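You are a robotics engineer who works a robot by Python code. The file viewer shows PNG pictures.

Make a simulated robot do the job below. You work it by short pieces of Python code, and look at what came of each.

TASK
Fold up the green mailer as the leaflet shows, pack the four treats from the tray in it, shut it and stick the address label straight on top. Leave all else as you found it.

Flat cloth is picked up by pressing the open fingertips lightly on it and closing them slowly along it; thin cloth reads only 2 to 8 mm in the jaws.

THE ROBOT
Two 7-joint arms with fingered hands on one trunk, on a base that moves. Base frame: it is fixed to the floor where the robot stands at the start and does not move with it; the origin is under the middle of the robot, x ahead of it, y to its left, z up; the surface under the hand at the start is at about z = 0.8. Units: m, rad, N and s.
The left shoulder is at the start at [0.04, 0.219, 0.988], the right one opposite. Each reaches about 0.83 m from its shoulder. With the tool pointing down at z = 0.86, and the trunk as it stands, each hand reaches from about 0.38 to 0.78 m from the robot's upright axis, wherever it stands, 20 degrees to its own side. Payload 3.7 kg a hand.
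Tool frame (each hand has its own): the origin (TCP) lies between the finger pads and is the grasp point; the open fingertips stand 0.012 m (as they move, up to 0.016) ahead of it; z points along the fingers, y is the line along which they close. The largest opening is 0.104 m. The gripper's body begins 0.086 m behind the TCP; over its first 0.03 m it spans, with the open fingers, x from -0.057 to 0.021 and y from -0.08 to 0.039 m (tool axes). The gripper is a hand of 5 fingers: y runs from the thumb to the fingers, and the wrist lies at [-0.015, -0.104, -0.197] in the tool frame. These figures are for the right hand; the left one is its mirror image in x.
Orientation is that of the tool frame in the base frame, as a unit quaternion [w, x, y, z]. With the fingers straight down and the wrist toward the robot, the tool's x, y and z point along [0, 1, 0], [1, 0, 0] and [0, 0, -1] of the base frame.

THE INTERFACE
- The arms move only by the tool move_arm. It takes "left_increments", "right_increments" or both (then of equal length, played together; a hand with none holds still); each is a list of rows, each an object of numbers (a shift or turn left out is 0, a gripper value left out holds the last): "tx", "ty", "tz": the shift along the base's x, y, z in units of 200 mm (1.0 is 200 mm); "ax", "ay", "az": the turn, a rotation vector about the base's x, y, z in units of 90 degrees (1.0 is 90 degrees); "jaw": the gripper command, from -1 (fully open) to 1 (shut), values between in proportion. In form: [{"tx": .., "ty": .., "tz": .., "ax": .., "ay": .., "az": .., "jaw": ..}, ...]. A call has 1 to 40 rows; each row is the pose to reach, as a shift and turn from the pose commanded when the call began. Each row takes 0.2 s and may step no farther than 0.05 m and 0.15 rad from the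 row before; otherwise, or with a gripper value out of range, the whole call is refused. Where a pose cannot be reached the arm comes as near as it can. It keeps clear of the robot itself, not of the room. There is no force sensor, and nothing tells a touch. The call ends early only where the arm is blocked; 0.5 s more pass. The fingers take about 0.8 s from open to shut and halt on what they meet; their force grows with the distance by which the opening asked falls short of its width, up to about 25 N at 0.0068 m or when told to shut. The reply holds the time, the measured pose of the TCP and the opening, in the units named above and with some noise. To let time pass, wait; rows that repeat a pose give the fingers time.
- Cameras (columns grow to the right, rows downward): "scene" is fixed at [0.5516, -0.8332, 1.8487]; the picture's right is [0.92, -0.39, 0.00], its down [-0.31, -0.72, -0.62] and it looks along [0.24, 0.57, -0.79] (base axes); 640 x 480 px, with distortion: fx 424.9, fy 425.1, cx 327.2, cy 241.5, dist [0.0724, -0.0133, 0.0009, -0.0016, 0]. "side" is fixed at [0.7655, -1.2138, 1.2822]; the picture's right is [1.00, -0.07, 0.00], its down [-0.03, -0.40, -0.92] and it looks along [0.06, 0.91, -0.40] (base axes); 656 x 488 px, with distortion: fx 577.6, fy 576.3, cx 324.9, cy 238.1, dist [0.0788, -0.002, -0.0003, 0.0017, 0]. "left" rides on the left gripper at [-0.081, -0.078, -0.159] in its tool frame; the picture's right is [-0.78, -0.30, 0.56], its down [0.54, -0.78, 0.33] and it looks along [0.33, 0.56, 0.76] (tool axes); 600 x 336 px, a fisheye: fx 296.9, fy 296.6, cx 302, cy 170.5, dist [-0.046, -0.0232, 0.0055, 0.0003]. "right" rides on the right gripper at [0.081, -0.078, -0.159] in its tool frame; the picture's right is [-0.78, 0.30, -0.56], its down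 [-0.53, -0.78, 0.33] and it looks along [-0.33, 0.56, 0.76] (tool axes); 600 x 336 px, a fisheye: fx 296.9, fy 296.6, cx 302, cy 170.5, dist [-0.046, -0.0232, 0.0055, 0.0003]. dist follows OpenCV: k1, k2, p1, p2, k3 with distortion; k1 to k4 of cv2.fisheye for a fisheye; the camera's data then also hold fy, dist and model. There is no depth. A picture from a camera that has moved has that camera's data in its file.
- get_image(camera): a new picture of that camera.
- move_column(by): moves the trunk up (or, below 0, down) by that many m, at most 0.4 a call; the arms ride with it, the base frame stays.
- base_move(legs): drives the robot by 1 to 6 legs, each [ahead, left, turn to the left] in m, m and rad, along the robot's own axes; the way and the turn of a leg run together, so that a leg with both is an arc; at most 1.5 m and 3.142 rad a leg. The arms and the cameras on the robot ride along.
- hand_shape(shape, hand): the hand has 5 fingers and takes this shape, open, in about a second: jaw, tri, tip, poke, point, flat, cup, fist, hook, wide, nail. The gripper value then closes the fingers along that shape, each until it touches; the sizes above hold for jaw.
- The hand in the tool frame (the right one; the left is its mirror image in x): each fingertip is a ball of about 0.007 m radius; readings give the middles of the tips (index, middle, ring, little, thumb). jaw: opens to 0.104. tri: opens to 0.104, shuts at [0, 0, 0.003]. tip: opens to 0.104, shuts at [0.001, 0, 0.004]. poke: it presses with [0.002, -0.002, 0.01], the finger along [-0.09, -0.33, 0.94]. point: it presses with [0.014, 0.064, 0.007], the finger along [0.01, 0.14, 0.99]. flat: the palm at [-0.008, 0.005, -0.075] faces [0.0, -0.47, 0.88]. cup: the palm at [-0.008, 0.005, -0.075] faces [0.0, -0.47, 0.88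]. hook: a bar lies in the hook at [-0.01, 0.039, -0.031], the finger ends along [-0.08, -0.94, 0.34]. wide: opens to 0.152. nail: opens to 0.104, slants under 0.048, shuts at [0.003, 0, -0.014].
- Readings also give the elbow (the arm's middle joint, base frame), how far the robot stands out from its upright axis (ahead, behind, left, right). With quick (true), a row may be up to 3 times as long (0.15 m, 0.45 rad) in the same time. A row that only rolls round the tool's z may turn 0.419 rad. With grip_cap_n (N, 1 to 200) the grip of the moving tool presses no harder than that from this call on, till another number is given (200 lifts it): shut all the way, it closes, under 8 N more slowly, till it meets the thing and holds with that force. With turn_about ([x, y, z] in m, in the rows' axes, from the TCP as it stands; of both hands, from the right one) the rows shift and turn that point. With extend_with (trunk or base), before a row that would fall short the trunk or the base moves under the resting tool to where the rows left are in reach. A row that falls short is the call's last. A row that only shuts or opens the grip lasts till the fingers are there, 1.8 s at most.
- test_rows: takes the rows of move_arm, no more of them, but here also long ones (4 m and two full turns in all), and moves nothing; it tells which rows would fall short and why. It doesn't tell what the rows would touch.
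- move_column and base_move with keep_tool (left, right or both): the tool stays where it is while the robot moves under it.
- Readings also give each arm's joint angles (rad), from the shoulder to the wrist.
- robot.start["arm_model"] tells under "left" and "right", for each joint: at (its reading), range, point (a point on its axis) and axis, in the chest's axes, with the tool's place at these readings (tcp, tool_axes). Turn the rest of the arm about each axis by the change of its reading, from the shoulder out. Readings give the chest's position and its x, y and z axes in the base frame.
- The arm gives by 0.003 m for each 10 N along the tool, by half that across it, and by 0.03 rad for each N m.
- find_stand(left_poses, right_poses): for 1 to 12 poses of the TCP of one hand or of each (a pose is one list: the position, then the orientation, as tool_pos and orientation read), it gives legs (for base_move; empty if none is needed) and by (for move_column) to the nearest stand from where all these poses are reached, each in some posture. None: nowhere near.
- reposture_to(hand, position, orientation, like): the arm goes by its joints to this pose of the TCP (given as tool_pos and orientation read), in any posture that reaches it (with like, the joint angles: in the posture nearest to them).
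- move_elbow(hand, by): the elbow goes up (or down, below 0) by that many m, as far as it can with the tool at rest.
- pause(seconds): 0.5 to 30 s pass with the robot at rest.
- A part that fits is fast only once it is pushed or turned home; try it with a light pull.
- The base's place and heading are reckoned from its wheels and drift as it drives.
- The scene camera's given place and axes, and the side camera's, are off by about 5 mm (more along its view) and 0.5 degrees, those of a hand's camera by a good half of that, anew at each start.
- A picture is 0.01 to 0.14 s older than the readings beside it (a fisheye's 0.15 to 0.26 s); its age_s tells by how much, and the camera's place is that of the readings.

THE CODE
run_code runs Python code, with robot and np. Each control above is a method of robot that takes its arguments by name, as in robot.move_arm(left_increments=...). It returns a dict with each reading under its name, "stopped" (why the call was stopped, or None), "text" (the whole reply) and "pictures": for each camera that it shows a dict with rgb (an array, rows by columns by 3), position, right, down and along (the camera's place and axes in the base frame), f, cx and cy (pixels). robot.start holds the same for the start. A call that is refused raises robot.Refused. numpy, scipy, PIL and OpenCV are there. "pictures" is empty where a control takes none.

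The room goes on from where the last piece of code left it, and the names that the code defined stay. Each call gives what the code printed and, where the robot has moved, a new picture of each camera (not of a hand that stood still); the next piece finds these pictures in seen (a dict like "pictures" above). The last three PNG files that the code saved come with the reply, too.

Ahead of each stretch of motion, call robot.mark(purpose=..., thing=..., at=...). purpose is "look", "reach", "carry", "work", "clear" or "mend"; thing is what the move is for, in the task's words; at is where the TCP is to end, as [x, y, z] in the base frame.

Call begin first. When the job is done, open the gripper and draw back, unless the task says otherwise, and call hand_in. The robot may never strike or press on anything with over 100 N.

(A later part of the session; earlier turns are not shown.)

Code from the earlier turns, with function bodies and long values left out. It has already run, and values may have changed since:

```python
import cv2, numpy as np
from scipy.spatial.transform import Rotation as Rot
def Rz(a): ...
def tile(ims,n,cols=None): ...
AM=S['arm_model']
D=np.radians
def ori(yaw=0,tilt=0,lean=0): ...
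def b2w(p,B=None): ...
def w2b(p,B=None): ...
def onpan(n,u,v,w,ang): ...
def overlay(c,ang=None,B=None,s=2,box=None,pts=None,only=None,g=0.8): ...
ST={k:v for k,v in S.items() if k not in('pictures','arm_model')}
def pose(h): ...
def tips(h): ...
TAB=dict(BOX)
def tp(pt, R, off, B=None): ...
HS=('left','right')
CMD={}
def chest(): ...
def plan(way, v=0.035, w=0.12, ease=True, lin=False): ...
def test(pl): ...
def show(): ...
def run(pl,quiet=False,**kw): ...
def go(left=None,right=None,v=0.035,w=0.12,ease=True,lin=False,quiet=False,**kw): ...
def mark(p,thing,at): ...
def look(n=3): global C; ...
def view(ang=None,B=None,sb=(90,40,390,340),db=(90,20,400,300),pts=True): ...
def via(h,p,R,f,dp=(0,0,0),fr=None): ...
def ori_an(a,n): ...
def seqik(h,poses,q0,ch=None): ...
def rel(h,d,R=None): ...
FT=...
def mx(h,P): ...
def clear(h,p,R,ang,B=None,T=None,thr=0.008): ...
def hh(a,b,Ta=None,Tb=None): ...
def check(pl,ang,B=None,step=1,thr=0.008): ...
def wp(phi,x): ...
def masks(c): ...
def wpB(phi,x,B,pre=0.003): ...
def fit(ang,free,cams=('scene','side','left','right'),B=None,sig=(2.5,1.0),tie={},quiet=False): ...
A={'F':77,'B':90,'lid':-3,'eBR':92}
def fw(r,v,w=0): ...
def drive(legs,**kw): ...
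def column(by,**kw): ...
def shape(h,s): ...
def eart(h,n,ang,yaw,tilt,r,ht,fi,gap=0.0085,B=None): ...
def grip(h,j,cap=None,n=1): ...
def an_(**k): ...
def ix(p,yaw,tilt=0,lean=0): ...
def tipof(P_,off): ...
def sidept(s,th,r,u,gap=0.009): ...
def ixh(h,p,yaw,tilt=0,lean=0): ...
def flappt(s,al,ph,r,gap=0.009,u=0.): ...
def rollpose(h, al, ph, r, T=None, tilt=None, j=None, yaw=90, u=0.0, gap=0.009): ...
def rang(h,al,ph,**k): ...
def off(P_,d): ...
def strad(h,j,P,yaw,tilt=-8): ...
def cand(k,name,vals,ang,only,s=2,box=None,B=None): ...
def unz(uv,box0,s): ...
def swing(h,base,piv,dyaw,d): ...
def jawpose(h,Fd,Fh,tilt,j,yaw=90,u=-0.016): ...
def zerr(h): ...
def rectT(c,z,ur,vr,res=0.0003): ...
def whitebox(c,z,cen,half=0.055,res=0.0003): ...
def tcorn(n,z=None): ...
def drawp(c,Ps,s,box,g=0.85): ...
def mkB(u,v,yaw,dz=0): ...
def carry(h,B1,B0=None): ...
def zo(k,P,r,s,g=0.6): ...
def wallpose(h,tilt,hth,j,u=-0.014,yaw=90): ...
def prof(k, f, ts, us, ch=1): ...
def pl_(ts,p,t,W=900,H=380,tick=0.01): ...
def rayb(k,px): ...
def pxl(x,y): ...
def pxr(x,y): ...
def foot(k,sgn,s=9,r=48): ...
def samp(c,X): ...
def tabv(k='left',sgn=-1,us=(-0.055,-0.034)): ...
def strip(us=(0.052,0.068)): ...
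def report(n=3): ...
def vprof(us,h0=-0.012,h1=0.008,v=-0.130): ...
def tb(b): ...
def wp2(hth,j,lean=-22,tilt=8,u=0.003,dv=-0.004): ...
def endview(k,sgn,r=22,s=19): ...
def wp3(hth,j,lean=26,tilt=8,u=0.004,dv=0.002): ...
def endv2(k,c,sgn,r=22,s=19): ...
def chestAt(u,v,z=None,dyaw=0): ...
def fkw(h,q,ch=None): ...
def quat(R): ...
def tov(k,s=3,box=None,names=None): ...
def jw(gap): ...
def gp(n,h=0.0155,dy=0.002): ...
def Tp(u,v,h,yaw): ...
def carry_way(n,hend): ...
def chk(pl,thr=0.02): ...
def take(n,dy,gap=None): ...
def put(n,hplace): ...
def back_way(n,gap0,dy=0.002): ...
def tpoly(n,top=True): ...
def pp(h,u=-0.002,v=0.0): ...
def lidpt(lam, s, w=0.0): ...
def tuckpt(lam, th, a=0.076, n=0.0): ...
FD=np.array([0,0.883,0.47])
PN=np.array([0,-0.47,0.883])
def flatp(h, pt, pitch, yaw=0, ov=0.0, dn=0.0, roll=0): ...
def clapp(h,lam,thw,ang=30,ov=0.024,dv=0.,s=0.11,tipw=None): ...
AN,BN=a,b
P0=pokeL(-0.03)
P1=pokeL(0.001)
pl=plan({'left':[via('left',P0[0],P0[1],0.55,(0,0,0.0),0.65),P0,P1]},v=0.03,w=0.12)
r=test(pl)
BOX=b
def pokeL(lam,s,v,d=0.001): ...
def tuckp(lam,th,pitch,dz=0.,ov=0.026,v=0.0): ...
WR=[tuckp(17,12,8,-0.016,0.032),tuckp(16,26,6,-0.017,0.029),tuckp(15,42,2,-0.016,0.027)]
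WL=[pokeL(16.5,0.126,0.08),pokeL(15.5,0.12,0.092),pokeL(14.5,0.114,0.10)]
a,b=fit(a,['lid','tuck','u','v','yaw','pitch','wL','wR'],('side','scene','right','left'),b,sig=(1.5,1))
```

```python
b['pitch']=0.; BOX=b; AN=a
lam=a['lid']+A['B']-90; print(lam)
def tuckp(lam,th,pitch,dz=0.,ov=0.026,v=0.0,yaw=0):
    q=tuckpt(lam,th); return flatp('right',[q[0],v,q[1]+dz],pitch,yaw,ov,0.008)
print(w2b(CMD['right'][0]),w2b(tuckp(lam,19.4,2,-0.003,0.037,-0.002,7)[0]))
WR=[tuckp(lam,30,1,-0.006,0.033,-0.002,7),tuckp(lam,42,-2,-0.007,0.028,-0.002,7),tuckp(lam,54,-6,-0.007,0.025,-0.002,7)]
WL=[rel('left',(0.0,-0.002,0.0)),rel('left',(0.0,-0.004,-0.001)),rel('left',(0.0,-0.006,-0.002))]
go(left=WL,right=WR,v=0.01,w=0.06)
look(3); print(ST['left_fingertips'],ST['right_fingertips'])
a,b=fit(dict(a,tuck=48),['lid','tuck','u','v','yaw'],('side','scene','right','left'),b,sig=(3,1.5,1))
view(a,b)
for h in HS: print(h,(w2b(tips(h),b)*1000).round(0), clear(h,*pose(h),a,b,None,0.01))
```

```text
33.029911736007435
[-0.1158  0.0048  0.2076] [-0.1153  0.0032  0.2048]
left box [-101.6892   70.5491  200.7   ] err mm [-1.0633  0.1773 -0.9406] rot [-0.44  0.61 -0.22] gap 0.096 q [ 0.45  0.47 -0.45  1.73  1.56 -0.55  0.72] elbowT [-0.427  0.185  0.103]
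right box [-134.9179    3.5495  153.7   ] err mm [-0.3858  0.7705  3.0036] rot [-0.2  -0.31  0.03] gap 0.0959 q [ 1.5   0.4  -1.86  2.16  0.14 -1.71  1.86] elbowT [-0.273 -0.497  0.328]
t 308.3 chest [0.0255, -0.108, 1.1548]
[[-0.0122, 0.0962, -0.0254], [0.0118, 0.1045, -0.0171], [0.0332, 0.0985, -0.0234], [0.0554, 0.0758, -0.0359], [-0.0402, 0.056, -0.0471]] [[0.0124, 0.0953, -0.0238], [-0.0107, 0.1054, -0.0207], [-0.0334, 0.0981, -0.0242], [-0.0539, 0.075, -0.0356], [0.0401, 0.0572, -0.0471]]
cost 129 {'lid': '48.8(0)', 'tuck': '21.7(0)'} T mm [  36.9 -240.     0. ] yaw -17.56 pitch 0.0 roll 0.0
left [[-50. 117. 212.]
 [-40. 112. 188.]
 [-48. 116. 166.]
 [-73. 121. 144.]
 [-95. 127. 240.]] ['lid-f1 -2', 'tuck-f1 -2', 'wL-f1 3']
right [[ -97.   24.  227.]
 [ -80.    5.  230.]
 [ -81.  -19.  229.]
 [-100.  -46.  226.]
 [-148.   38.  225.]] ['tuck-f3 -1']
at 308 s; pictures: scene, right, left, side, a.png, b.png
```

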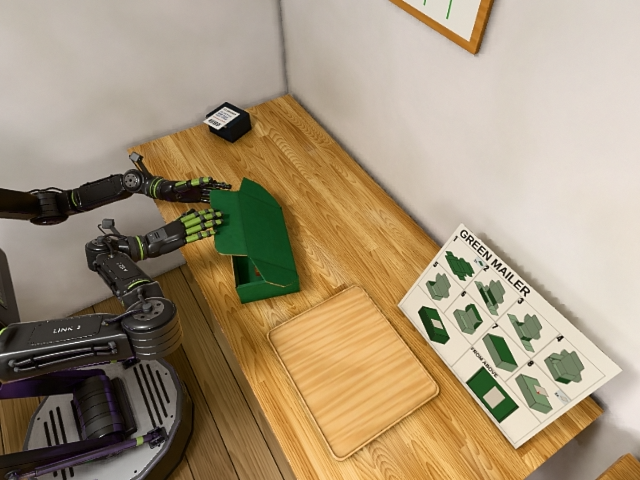

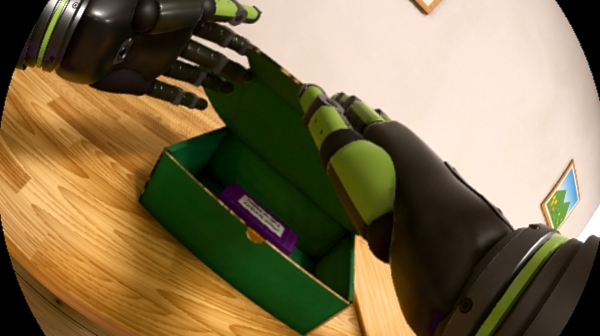

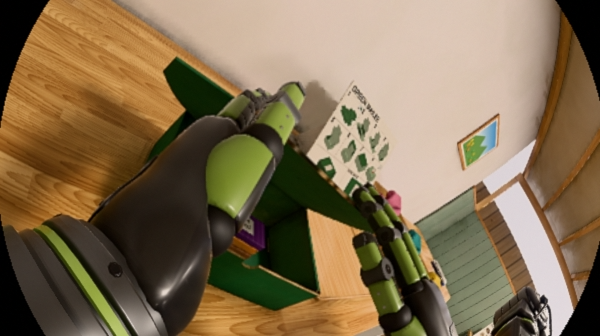

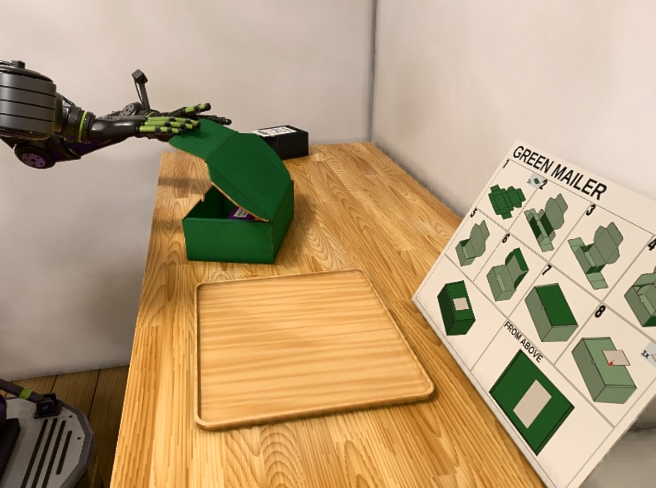

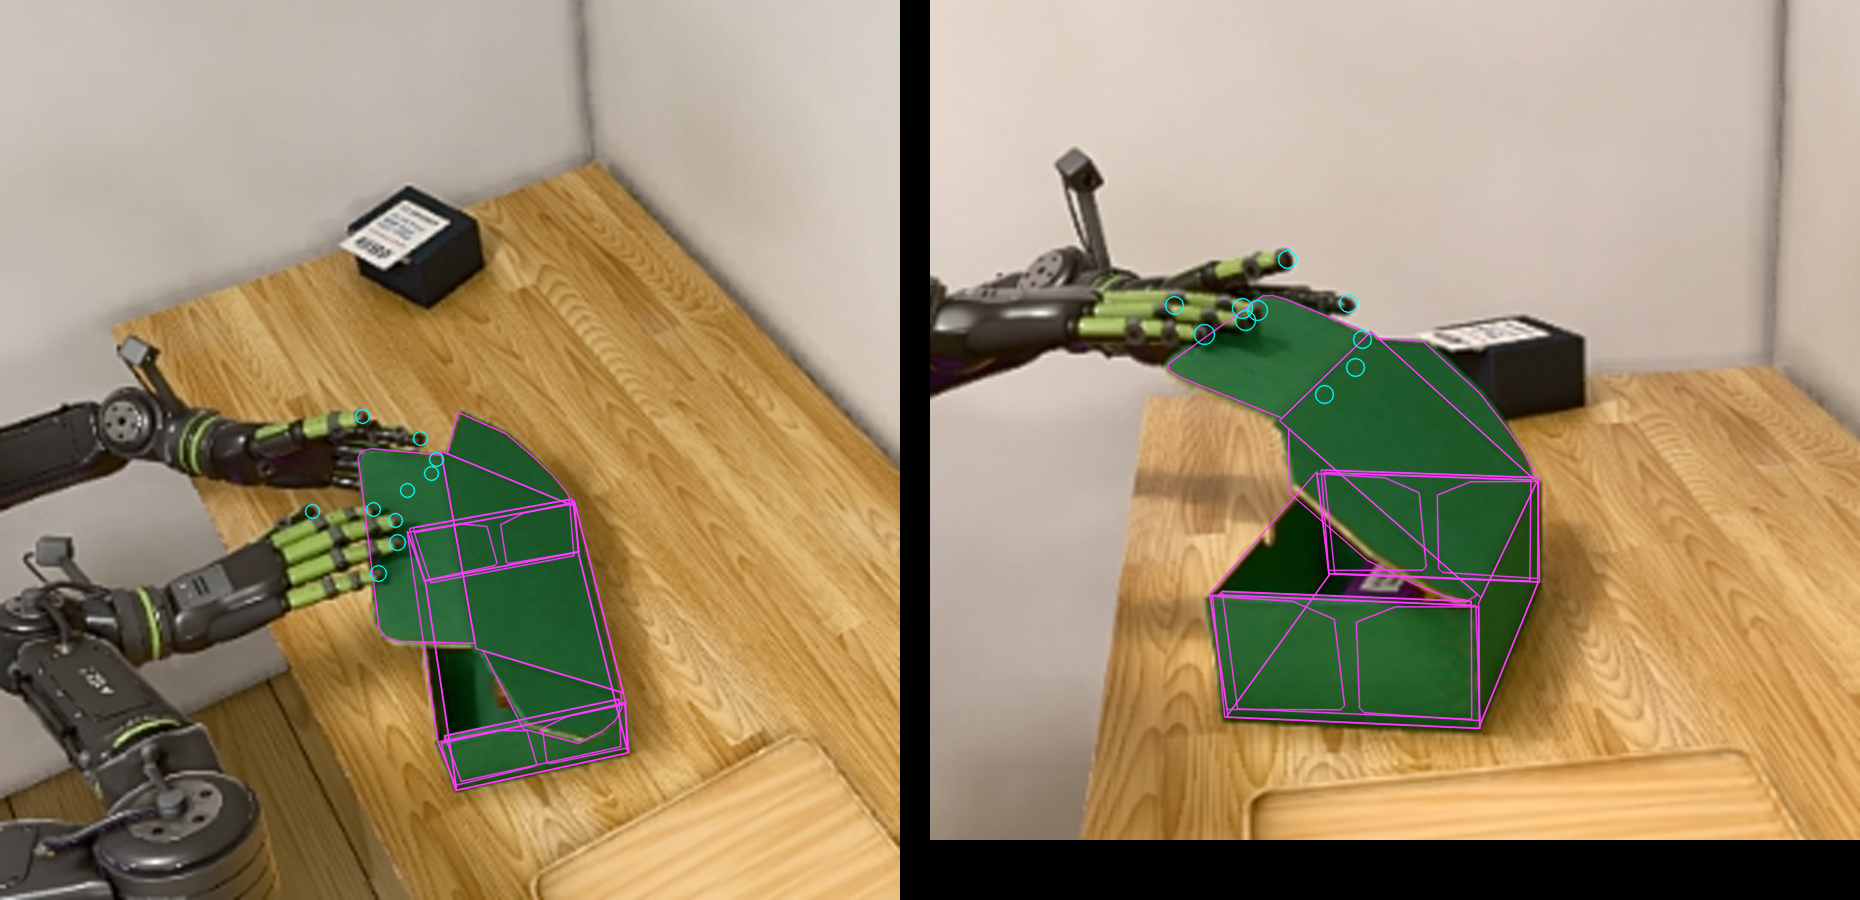

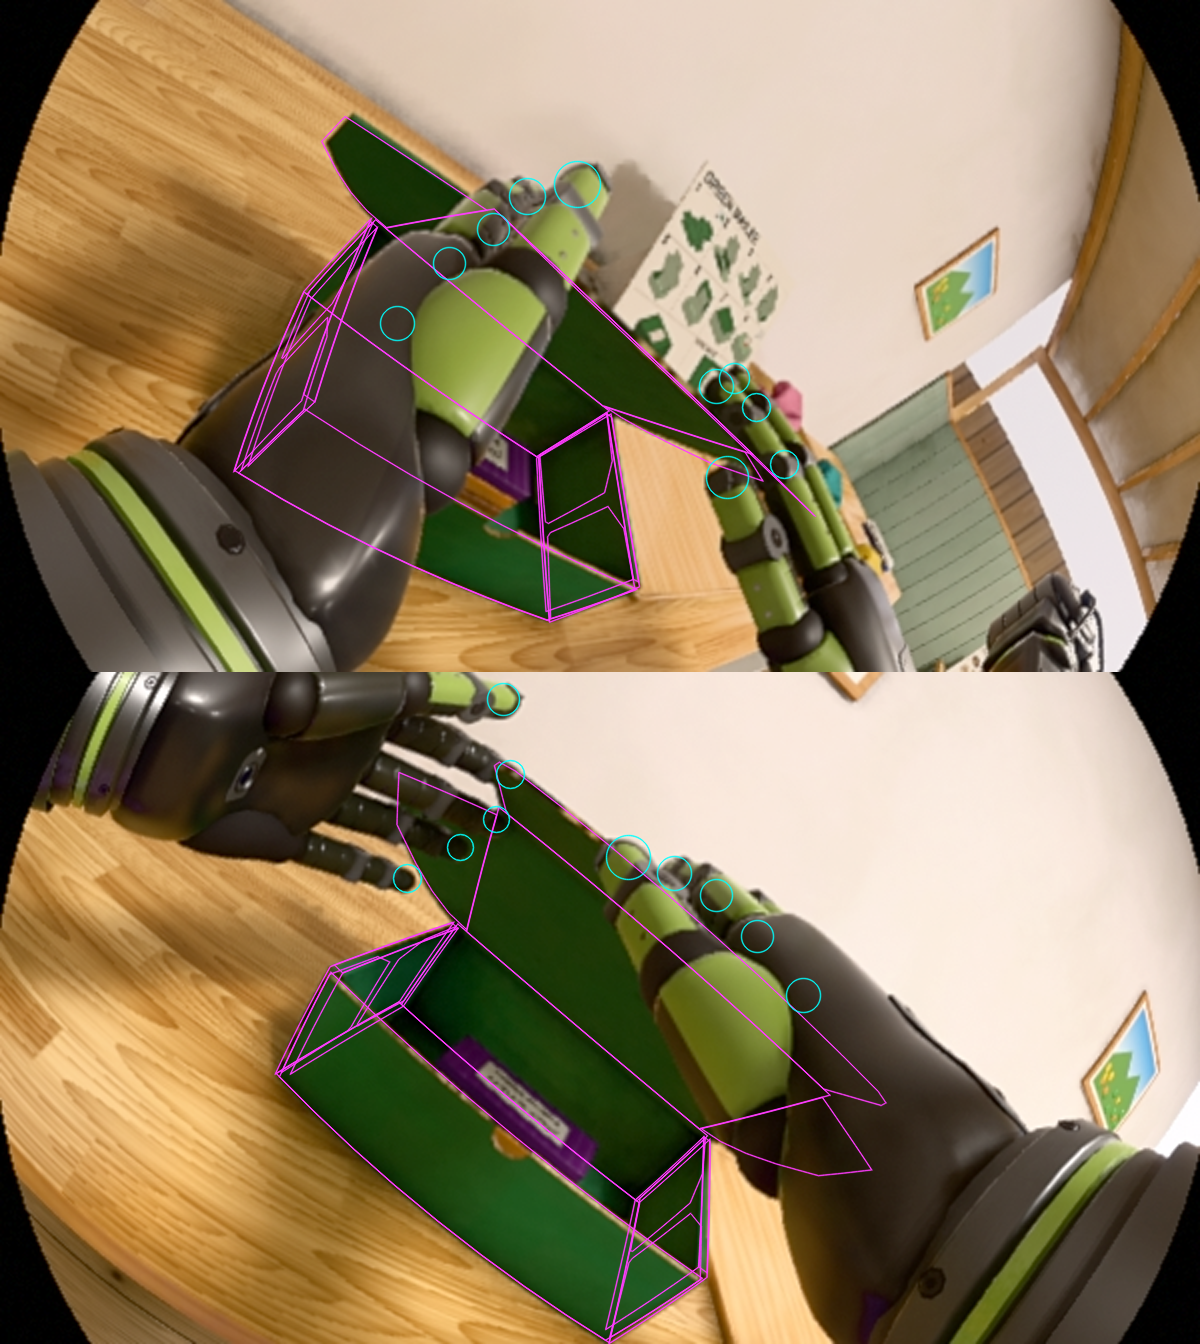

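```python
BOX=b; AN=a
mark('mend','lid and tuck of the mailer',rel('right',(0.0,0,0.11))[0])
WR=[rel('right',(0.002,0,0.03)),rel('right',(0.0,0,0.07)),rel('right',(-0.02,0,0.115))]
WL=[rel('left',(-0.012,0.016,0.0)),rel('left',(-0.04,0.04,0.0)),rel('left',(-0.06,0.055,0.0))]
go(left=WL,right=WR,v=0.02,w=0.06)
look(4)
a,b=fit(dict(a,lid=25,tuck=8),['lid','tuck','u','v','yaw'],('side','scene','right','left'),b,sig=(4,2,1))
view(a,b)
```

```text
left box [-209.2938   98.7188  201.8   ] err mm [-1.9564 -0.4419  0.1594] rot [-0.1   0.15 -0.1 ] gap 0.096 q [ 0.23  0.64 -0.3   1.95  1.7  -0.55  0.67] elbowT [-0.489  0.235  0.109]
right box [-176.1858  -13.23    265.5   ] err mm [-2.0096  0.4594 -0.1964] rot [-0.05 -0.06 -0.18] gap 0.0 q [ 1.71  0.43 -1.63  2.27  0.46 -1.81  1.75] elbowT [-0.276 -0.502  0.393]
t 311.0 chest [0.0253, -0.1081, 1.1553]
cost 226 {'lid': '25.3(0)', 'tuck': '5.3(0)'} T mm [  38.8 -243.3    0. ] yaw -18.12 pitch 0.0 roll 0.0
at 311 s; pictures: scene, right, left, side, a.png, b.png
```

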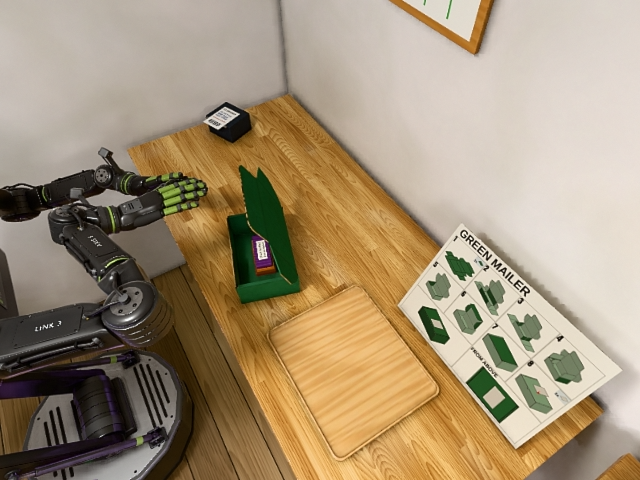

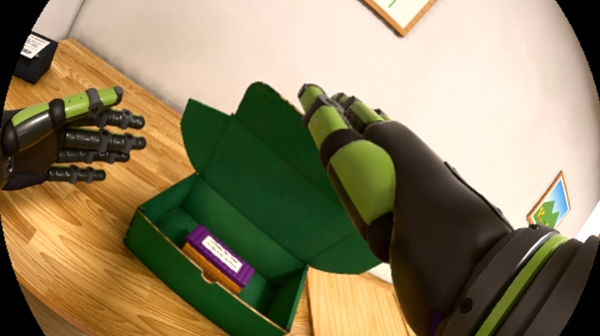

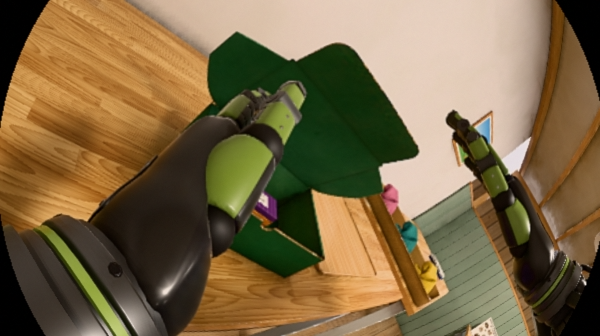

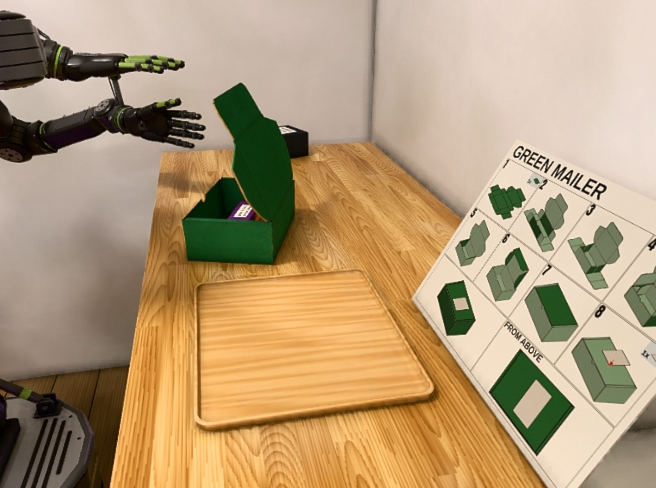

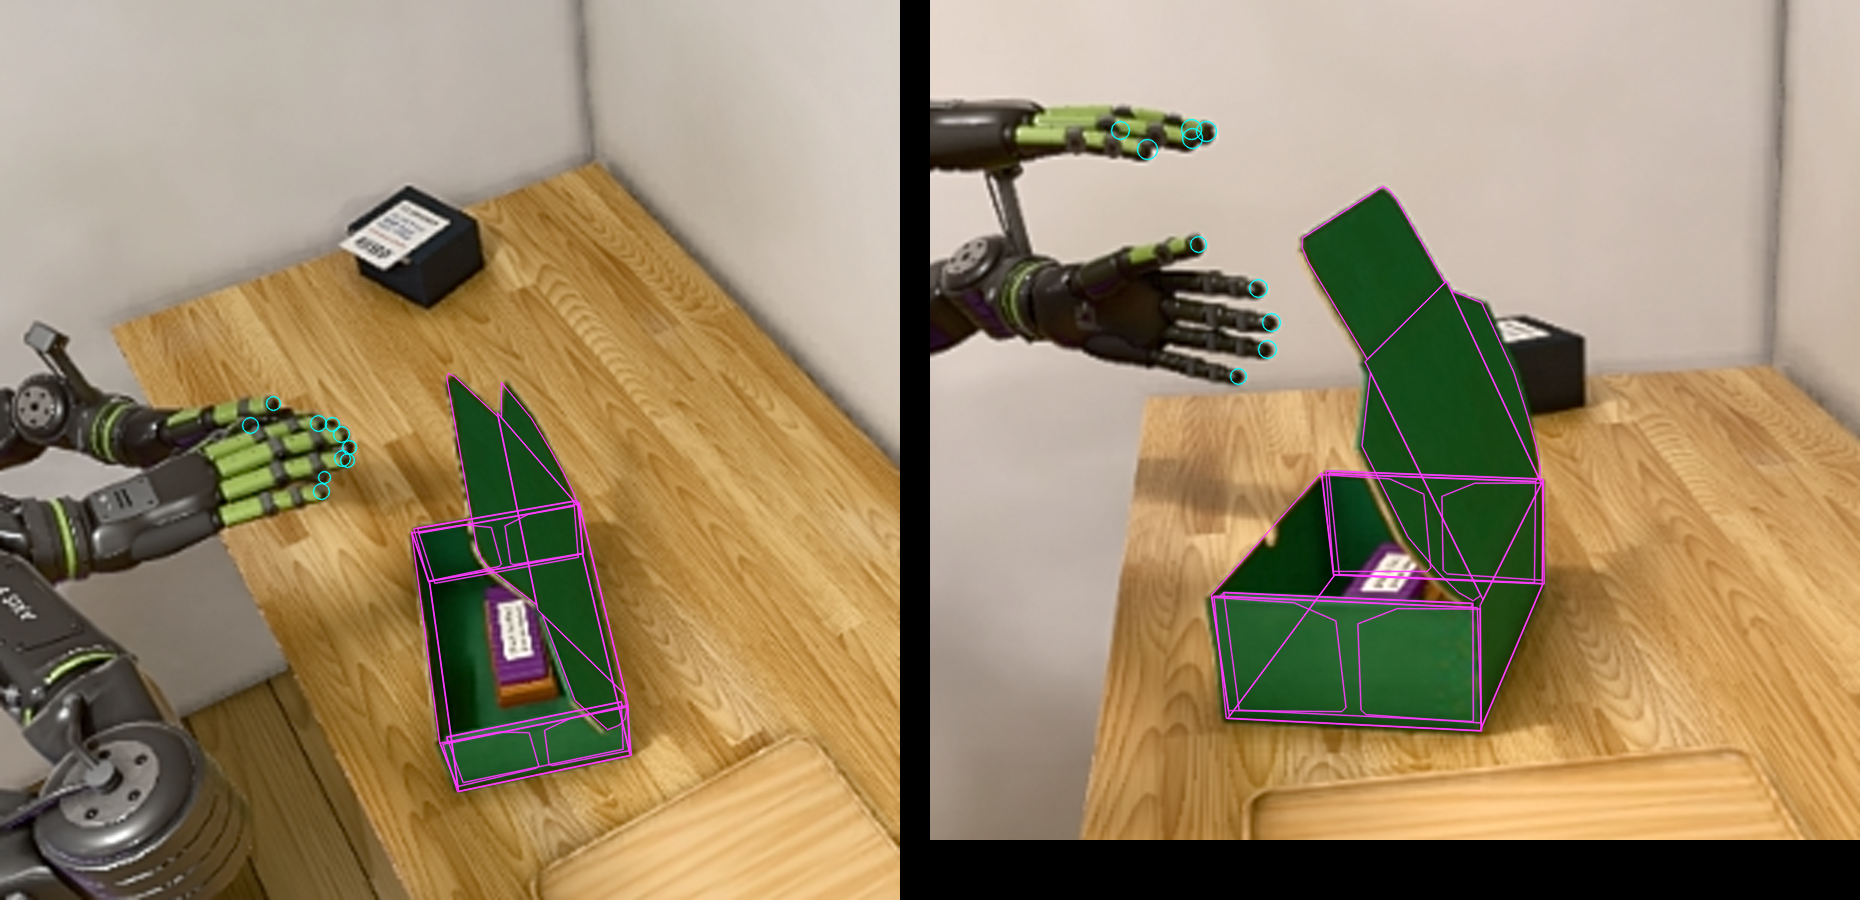

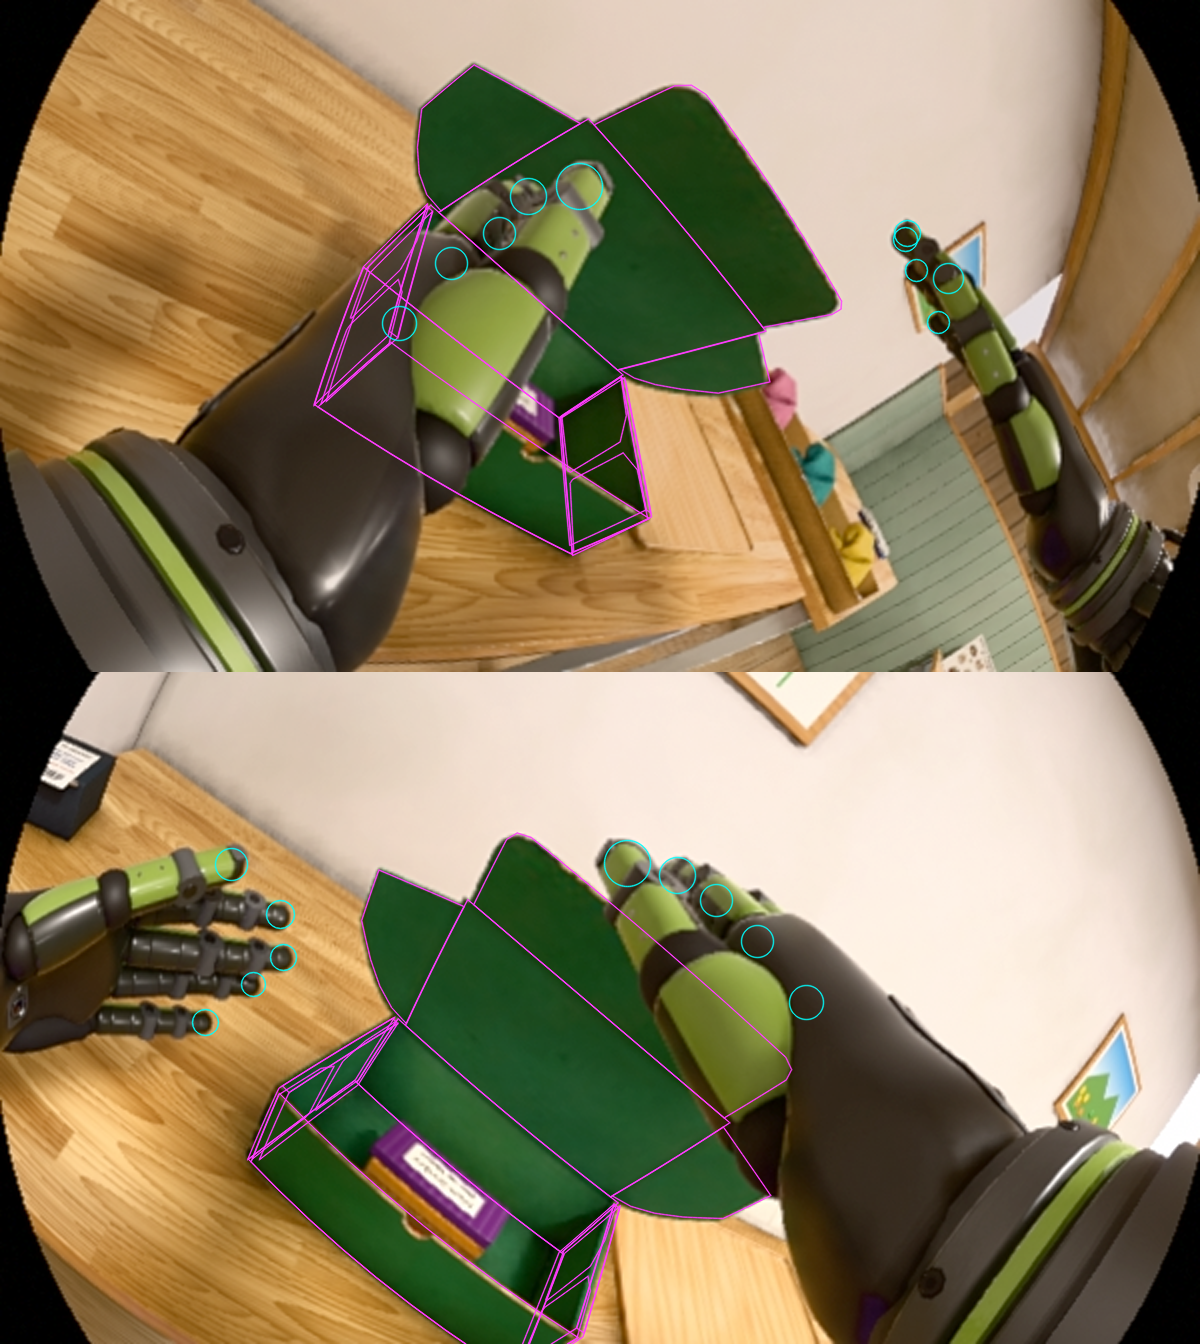

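```python
BOX=b; AN=a; print(tb(BOX))
def chestB(u,v,dyaw=0,z=None):
    cp,cR=chest(); x,y,th=ST['robot x, y, heading']; P_=b2w([u,v,0]); th2=BOX['yaw']+D(dyaw); R=Rz(th2-th)
    c=np.r_[P_[:2],0]+R@(cp-np.array([x,y,0]))
    if z: c[2]=z
    return c,R@cR
def tpin(lam,th,tilt,a=0.058,v=-0.015,d=0.):
    q=tuckpt(lam,th,a); return tp([q[0],v,q[1]],ori(0,tilt),[0,0,0.003+d])
def palmL(dz,v=0.035,yaw=-55,pitch=6):
    return tp([-0.0845,v,0.083+dz],ori(yaw,28-pitch),mx('left',[-0.008,0.005,-0.075]))
def wpin(h,lam,th,psi,s=0.11,w=0.055,d=0.,pitch=0):
    sg=1 if h=='left' else -1; q=lidpt(lam,s,w*np.sin(D(th))); P_=[q[0],sg*(0.1165+w*np.cos(D(th))),q[1]]
    z=np.array([np.sin(D(psi)),-sg*np.cos(D(psi)),0]); y=np.array([np.cos(D(psi)),sg*np.sin(D(psi)),0])
    R=np.stack([np.cross(y,z),y,z],1); R=Rot.from_rotvec([0,D(pitch),0]).as_matrix()@R
    return tp(P_,R,[0,0,0.003+d])
for (uB,vB) in ((-0.58,-0.06),):
    chB=chestB(uB,vB); print(w2b(np.r_[chB[0][:2],0.8],TAB))
    seqR=[('now',CMD['right']),('pre',tpin(24,5,32,d=0.05)),('p0',tpin(24,5,32)),('p1',tpin(22,35,70)),('p2',tpin(-22,100,72)),('p3',tpin(2,72,72)),('out',tpin(2,72,72,d=0.06)),('mid',wpin('right',0,0,45,d=0.1,pitch=30)),('w0',wpin('right',2,0,8,d=0.04)),('w1',wpin('right',2,0,8)),('w2',wpin('right',2,45,60)),('w3',wpin('right',4,93,72)),('w4',wpin('right',38,93,72,pitch=-0)),('push0',flatp('right',[-0.12,0,0.2],15)),('push1',flatp('right',[-0.085,0,0.10],12))]
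    seqik('right',seqR,ST['right_joint angles'],chB)
    seqL=[('now',CMD['left']),('palm',palmL(0)),('w0',wpin('left',2,0,8,d=0.04)),('w1',wpin('left',2,0,8)),('w2',wpin('left',2,45,60)),('w3',wpin('left',4,93,72)),('w4',wpin('left',38,93,72))]
    seqik('left',seqL,ST['left_joint angles'],chB)
TRI=np.array([[0.009,0.008,0.004],[-0.009,0.008,0.004],[-0.025,-0.007,-0.055],[-0.037,-0.008,-0.061],[0,-0.009,0.003]])
for n,P_ in seqR[1:7]: print(n,hh(palmL(0),P_,FT,TRI))
print(hh(seqL[-1][1],seqR[-3][1],TRI,TRI), clear('left',*palmL(0),AN,BOX,FT,0.01))
```

```text
(array([  38.8, -243.3,    0. ]), np.float64(-18.12))
[-0.5281 -0.1217 -0.0015]
now      [ 1.7   0.28 -1.6   2.38  0.45 -1.75  1.73] err 0.000 elb [-0.29 -0.5   0.39] wr [-0.33 -0.21  0.37]
pre      [ 1.79  0.19 -1.52  1.82  0.59 -1.65  1.56] err 0.000 elb [-0.28 -0.48  0.42] wr [-0.19 -0.2   0.44]
p0       [ 1.71  0.19 -1.59  1.76  0.5  -1.56  1.58] err 0.000 elb [-0.28 -0.48  0.4 ] wr [-0.16 -0.21  0.4 ]
p1       [ 1.6   0.1  -2.    1.84 -0.3  -1.85  1.93] err 0.000 elb [-0.26 -0.46  0.35] wr [-0.21 -0.19  0.23]
p2       [ 1.56  0.04 -2.06  1.38 -0.32 -1.51  2.11] err 0.000 elb [-0.26 -0.44  0.34] wr [-0.1  -0.23  0.21]
p3       [ 1.61  0.08 -2.05  1.66 -0.3  -1.72  2.02] err 0.000 elb [-0.26 -0.45  0.36] wr [-0.16 -0.21  0.22]
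out      [ 1.64  0.09 -2.02  1.88 -0.29 -1.9   1.94] err 0.000 elb [-0.26 -0.45  0.37] wr [-0.22 -0.19  0.24]
mid      [ 1.32  1.   -1.36  1.98  0.58 -0.95  2.72] err 0.000 elb [-0.47 -0.64  0.31] wr [-0.22 -0.48  0.32]
w0       [ 1.09  0.78 -1.33  1.21  0.23  0.43  2.59] err 0.000 elb [-0.42 -0.61  0.25] wr [-0.14 -0.6   0.18]
w1       [ 1.08  0.71 -1.31  1.22  0.24  0.35  2.55] err 0.000 elb [-0.41 -0.6   0.24] wr [-0.12 -0.56  0.18]
w2       [ 0.29 -0.02 -0.37  1.8  -0.79 -0.71  2.32] err 0.000 elb [-0.45 -0.36  0.06] wr [-0.19 -0.34  0.18]
w3       [ 0.24 -0.27 -0.43  1.7  -1.28 -0.85  2.51] err 0.000 elb [-0.45 -0.28  0.06] wr [-0.18 -0.25  0.17]
w4       [ 0.04 -0.23 -0.47  1.75 -1.45 -0.81  2.7 ] err 0.000 elb [-0.5  -0.27  0.05] wr [-0.22 -0.24  0.12]
push0    [ 0.32 -0.37 -0.97  2.14 -0.72 -1.97  0.51] err 0.000 elb [-0.42 -0.25  0.08] wr [-0.31 -0.13  0.33]
push1    [ 0.28 -0.11 -1.03  1.97 -0.6  -1.67  0.84] err 0.000 elb [-0.45 -0.32  0.06] wr [-0.28 -0.14  0.21]
now      [-0.53  0.83  0.1   2.41  1.29 -0.16  1.05] err 0.000 elb [-0.44  0.33  0.16] wr [-0.23  0.11  0.19]
palm     [ 1.32  0.8  -1.9   1.74  0.64 -0.1   0.68] err 0.000 elb [-0.14  0.21  0.29] wr [-0.07 -0.04  0.16]
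w0       [ 1.59  0.75 -2.46  0.92  1.13  1.01  2.36] err 0.000 elb [-0.13  0.2   0.34] wr [0.11 0.15 0.18]
w1       [ 1.61  0.72 -2.44  1.01  1.19  0.93  2.27] err 0.000 elb [-0.13  0.19  0.35] wr [0.1  0.11 0.18]
w2       [ 1.63  0.78 -2.27  1.87  2.78  1.32  0.66] err 0.000 elb [-0.13  0.2   0.36] wr [-0.09 -0.03  0.18]
w3       [ 1.34  0.65 -1.89  1.89  2.83  1.66  0.37] err 0.000 elb [-0.13  0.16  0.29] wr [-0.13 -0.11  0.17]
w4       [ 1.31  0.61 -2.1   1.94  2.79  1.82  0.54] err 0.000 elb [-0.13  0.15  0.28] wr [-0.18 -0.09  0.12]
pre wrist/th 206
p0 wrist/cam 166
p1 cam/cam 54
p2 wrist/cam 41
p3 wrist/cam 39
out cam/cam 61
wrist/wrist 49 ['F-f0 -6']
at 311 s; pictures: none, as the robot has not moved
```

```python
import inspect
look(); view(AN)
print(A,AN,BOX)
```

```text
{'F': 87.5, 'B': 88.5, 'lid': -3.0, 'eBR': 90, 'eFR': 90, 'eBL': 90, 'eFL': 90, 'oL': 90, 'oR': 90, 'sR': 90, 'iR': 90, 'sL': 90, 'iL': 90} {'F': 87.5, 'B': 88.5, 'lid': 25.340905807785877, 'eBR': 90.0, 'eFR': 90.0, 'eBL': 90.0, 'eFL': 90.0, 'oL': 90.0, 'oR': 90.0, 'sR': 90.0, 'iR': 90.0, 'sL': 90.0, 'iL': 90.0, 'tuck': 5.347841388018141, 'wL': 2.3476123855426643, 'wR': -1.6933162678182978} {'x': np.float64(0.6753021451739245), 'y': np.float64(-0.08825482188043586), 'z': np.float64(0.8015), 'yaw': np.float64(-0.17028665410562638), 'pitch': 0.0, 'roll': 0}
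at 311 s; pictures: a.png, b.png
```

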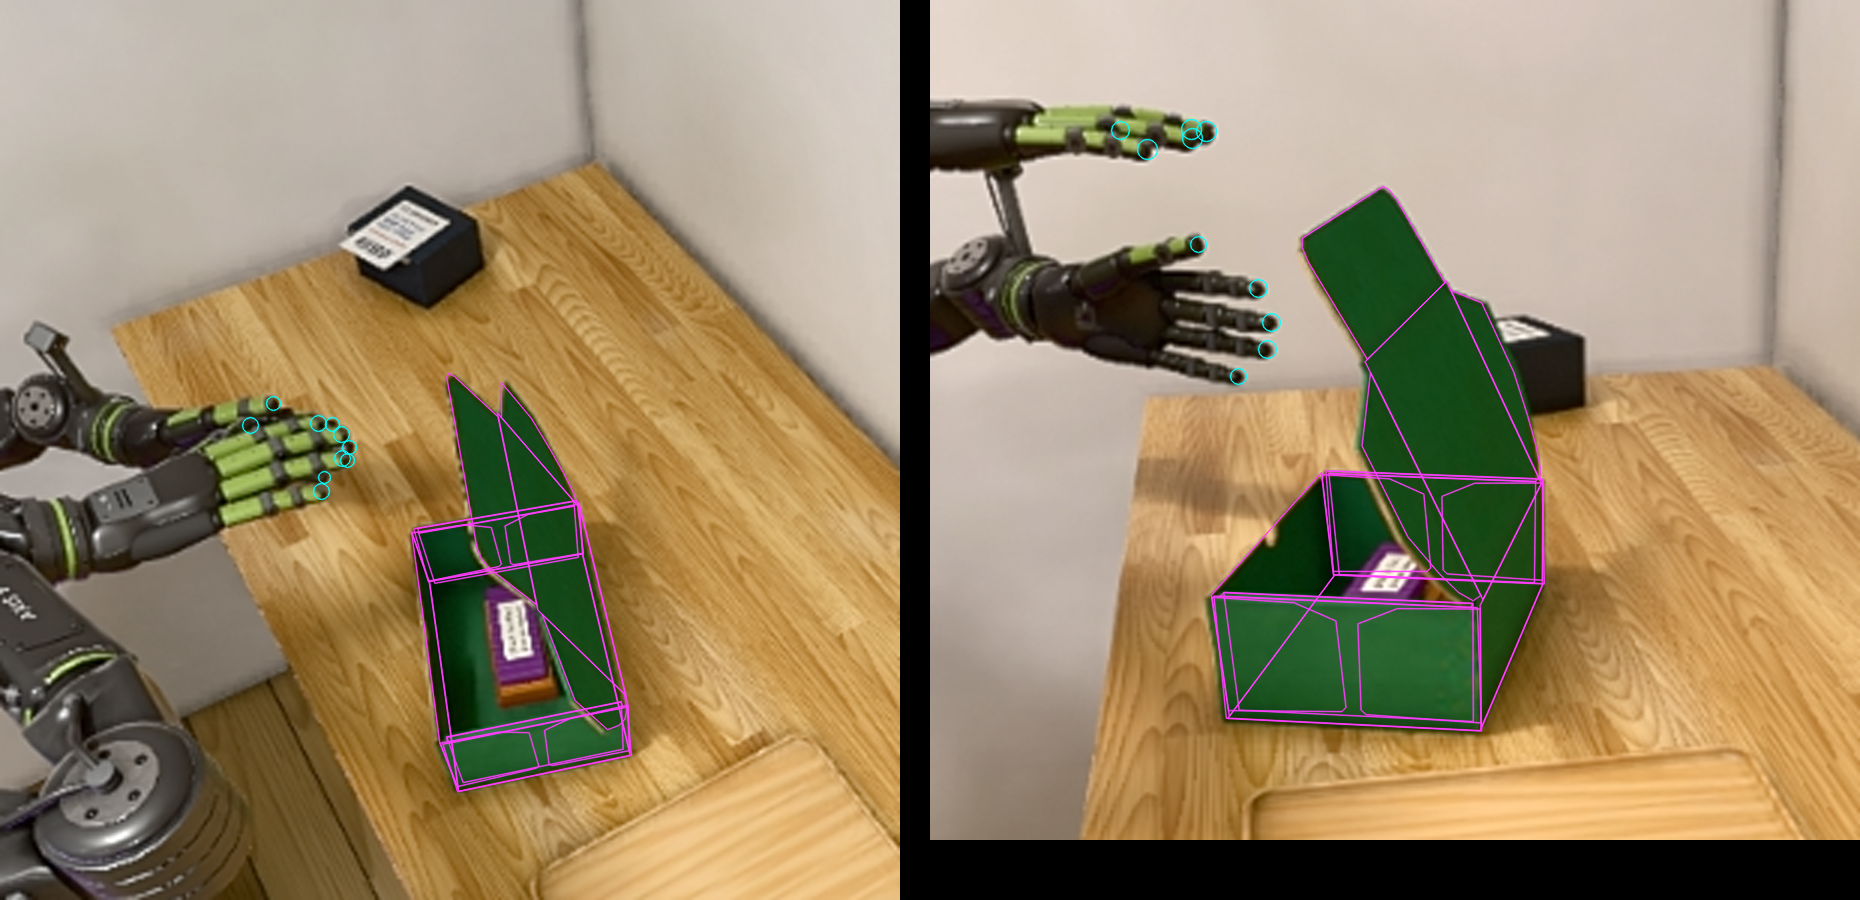

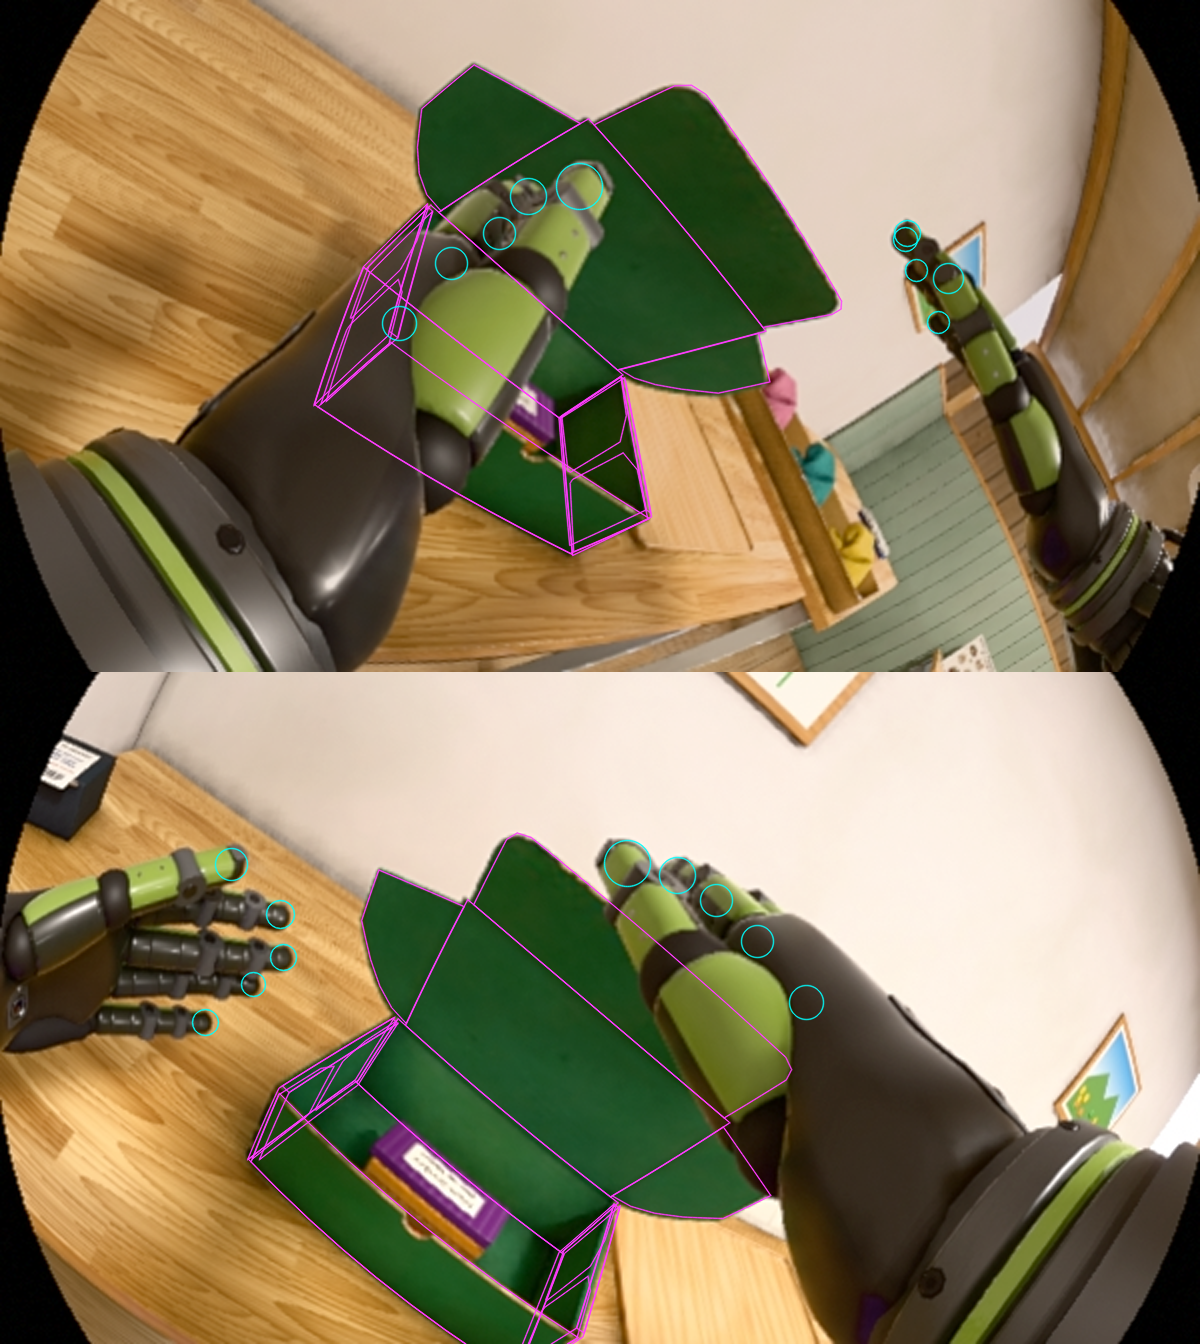

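```python
print({k:v for k,v in ST.items() if 'stands' in k or 'out' in k or 'chest' in k})
ch=chestB(-0.58,-0.06)
for h in HS:
    print(h,np.round(ST[h+'_joint angles'],2),AM[h]['lo'].round(2),AM[h]['hi'].round(2))
    seqik(h,[('now',CMD[h])],ST[h+'_joint angles'],ch)
print(TRI, FT, FD, PN)
```

```text
{'stands out': [0.589, 0.348, 0.482, 0.391], 'chest position': [0.0253, -0.1081, 1.1553], 'chest axes': [[0.9892, 0.1466, -0.0017], [-0.1466, 0.9892, -0.0007], [0.0016, 0.001, 1.0]], "left joints allow a turn about the tool's z of": [3.142, -3.142], "right joints allow a turn about the tool's z of": [1.047, -4.712]}
left [ 0.23  0.64 -0.3   1.95  1.7  -0.55  0.67] [-1.15 -0.4  -2.57  0.3  -2.86 -2.01 -3.  ] [2.97 2.57 2.57 2.51 2.86 2.01 3.  ]
now      [-0.53  0.83  0.1   2.41  1.29 -0.16  1.05] err 0.000 elb [-0.44  0.33  0.16] wr [-0.23  0.11  0.19]
right [ 1.71  0.43 -1.63  2.27  0.46 -1.81  1.75] [-1.15 -0.4  -2.57  0.3  -2.86 -2.01 -3.  ] [2.97 2.57 2.57 2.51 2.86 2.01 3.  ]
now      [ 1.7   0.28 -1.6   2.38  0.45 -1.75  1.73] err 0.000 elb [-0.29 -0.5   0.39] wr [-0.33 -0.21  0.37]
[[ 0.009  0.008  0.004]
 [-0.009  0.008  0.004]
 [-0.025 -0.007 -0.055]
 [-0.037 -0.008 -0.061]
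 [ 0.    -0.009  0.003]] [[ 0.011   0.0957 -0.0226]
 [-0.0114  0.1063 -0.0187]
 [-0.0323  0.0981 -0.0238]
 [-0.0554  0.0754 -0.0361]
 [ 0.0396  0.0558 -0.0471]] [0.    0.883 0.47 ] [ 0.    -0.47   0.883]
at 311 s; pictures: none, as the robot has not moved
```

```python
def legto(u,v,dyaw=0,B=None):
    B=B or BOX; x,y,th=ST['robot x, y, heading']; P_=b2w([u,v,0],B); t=B['yaw']+D(dyaw)-th
    d=(Rz(-th)@np.r_[P_[:2]-[x,y],0])[:2]
    if abs(t)<1e-4: return [float(d[0]),float(d[1]),0.]
    M=np.array([[np.sin(t),-(1-np.cos(t))],[1-np.cos(t),np.sin(t)]])/t
    a=np.linalg.solve(M,d); return [float(a[0]),float(a[1]),float(t)]
leg=legto(-0.585,-0.06); print(leg)
mark('reach','lid of the green mailer',CMD['right'][0])
drive([leg],keep_tool='both'); show()
look(); a,b=fit(AN,['u','v','yaw','lid','tuck']); view(a,b)
```

```text
[0.06630738316517323, 0.06054468935532082, -0.3182866541056264]
base [ 0.0219 -0.1078  0.148 ] -> [0.0892, -0.0493, -0.176]
left box [-212.7155   96.4014  202.1   ] err mm [0. 0. 0.] rot [0. 0. 0.] gap 0.096 q [-0.51  0.76  0.12  2.42  1.29 -0.25  1.03] elbowT [-0.448  0.313  0.142]
right box [-177.8803  -15.3111  267.2   ] err mm [0. 0. 0.] rot [0. 0. 0.] gap 0.0 q [ 1.71  0.29 -1.59  2.38  0.45 -1.74  1.72] elbowT [-0.296 -0.505  0.391]
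t 314.1 chest [0.0905, -0.0498, 1.1527]
cost 234 {'lid': '25.2(0)', 'tuck': '5.6(0)'} T mm [  38.2 -245.4    0. ] yaw -18.24 pitch 0.0 roll 0.0
at 314 s; pictures: scene, side, a.png, b.png
```

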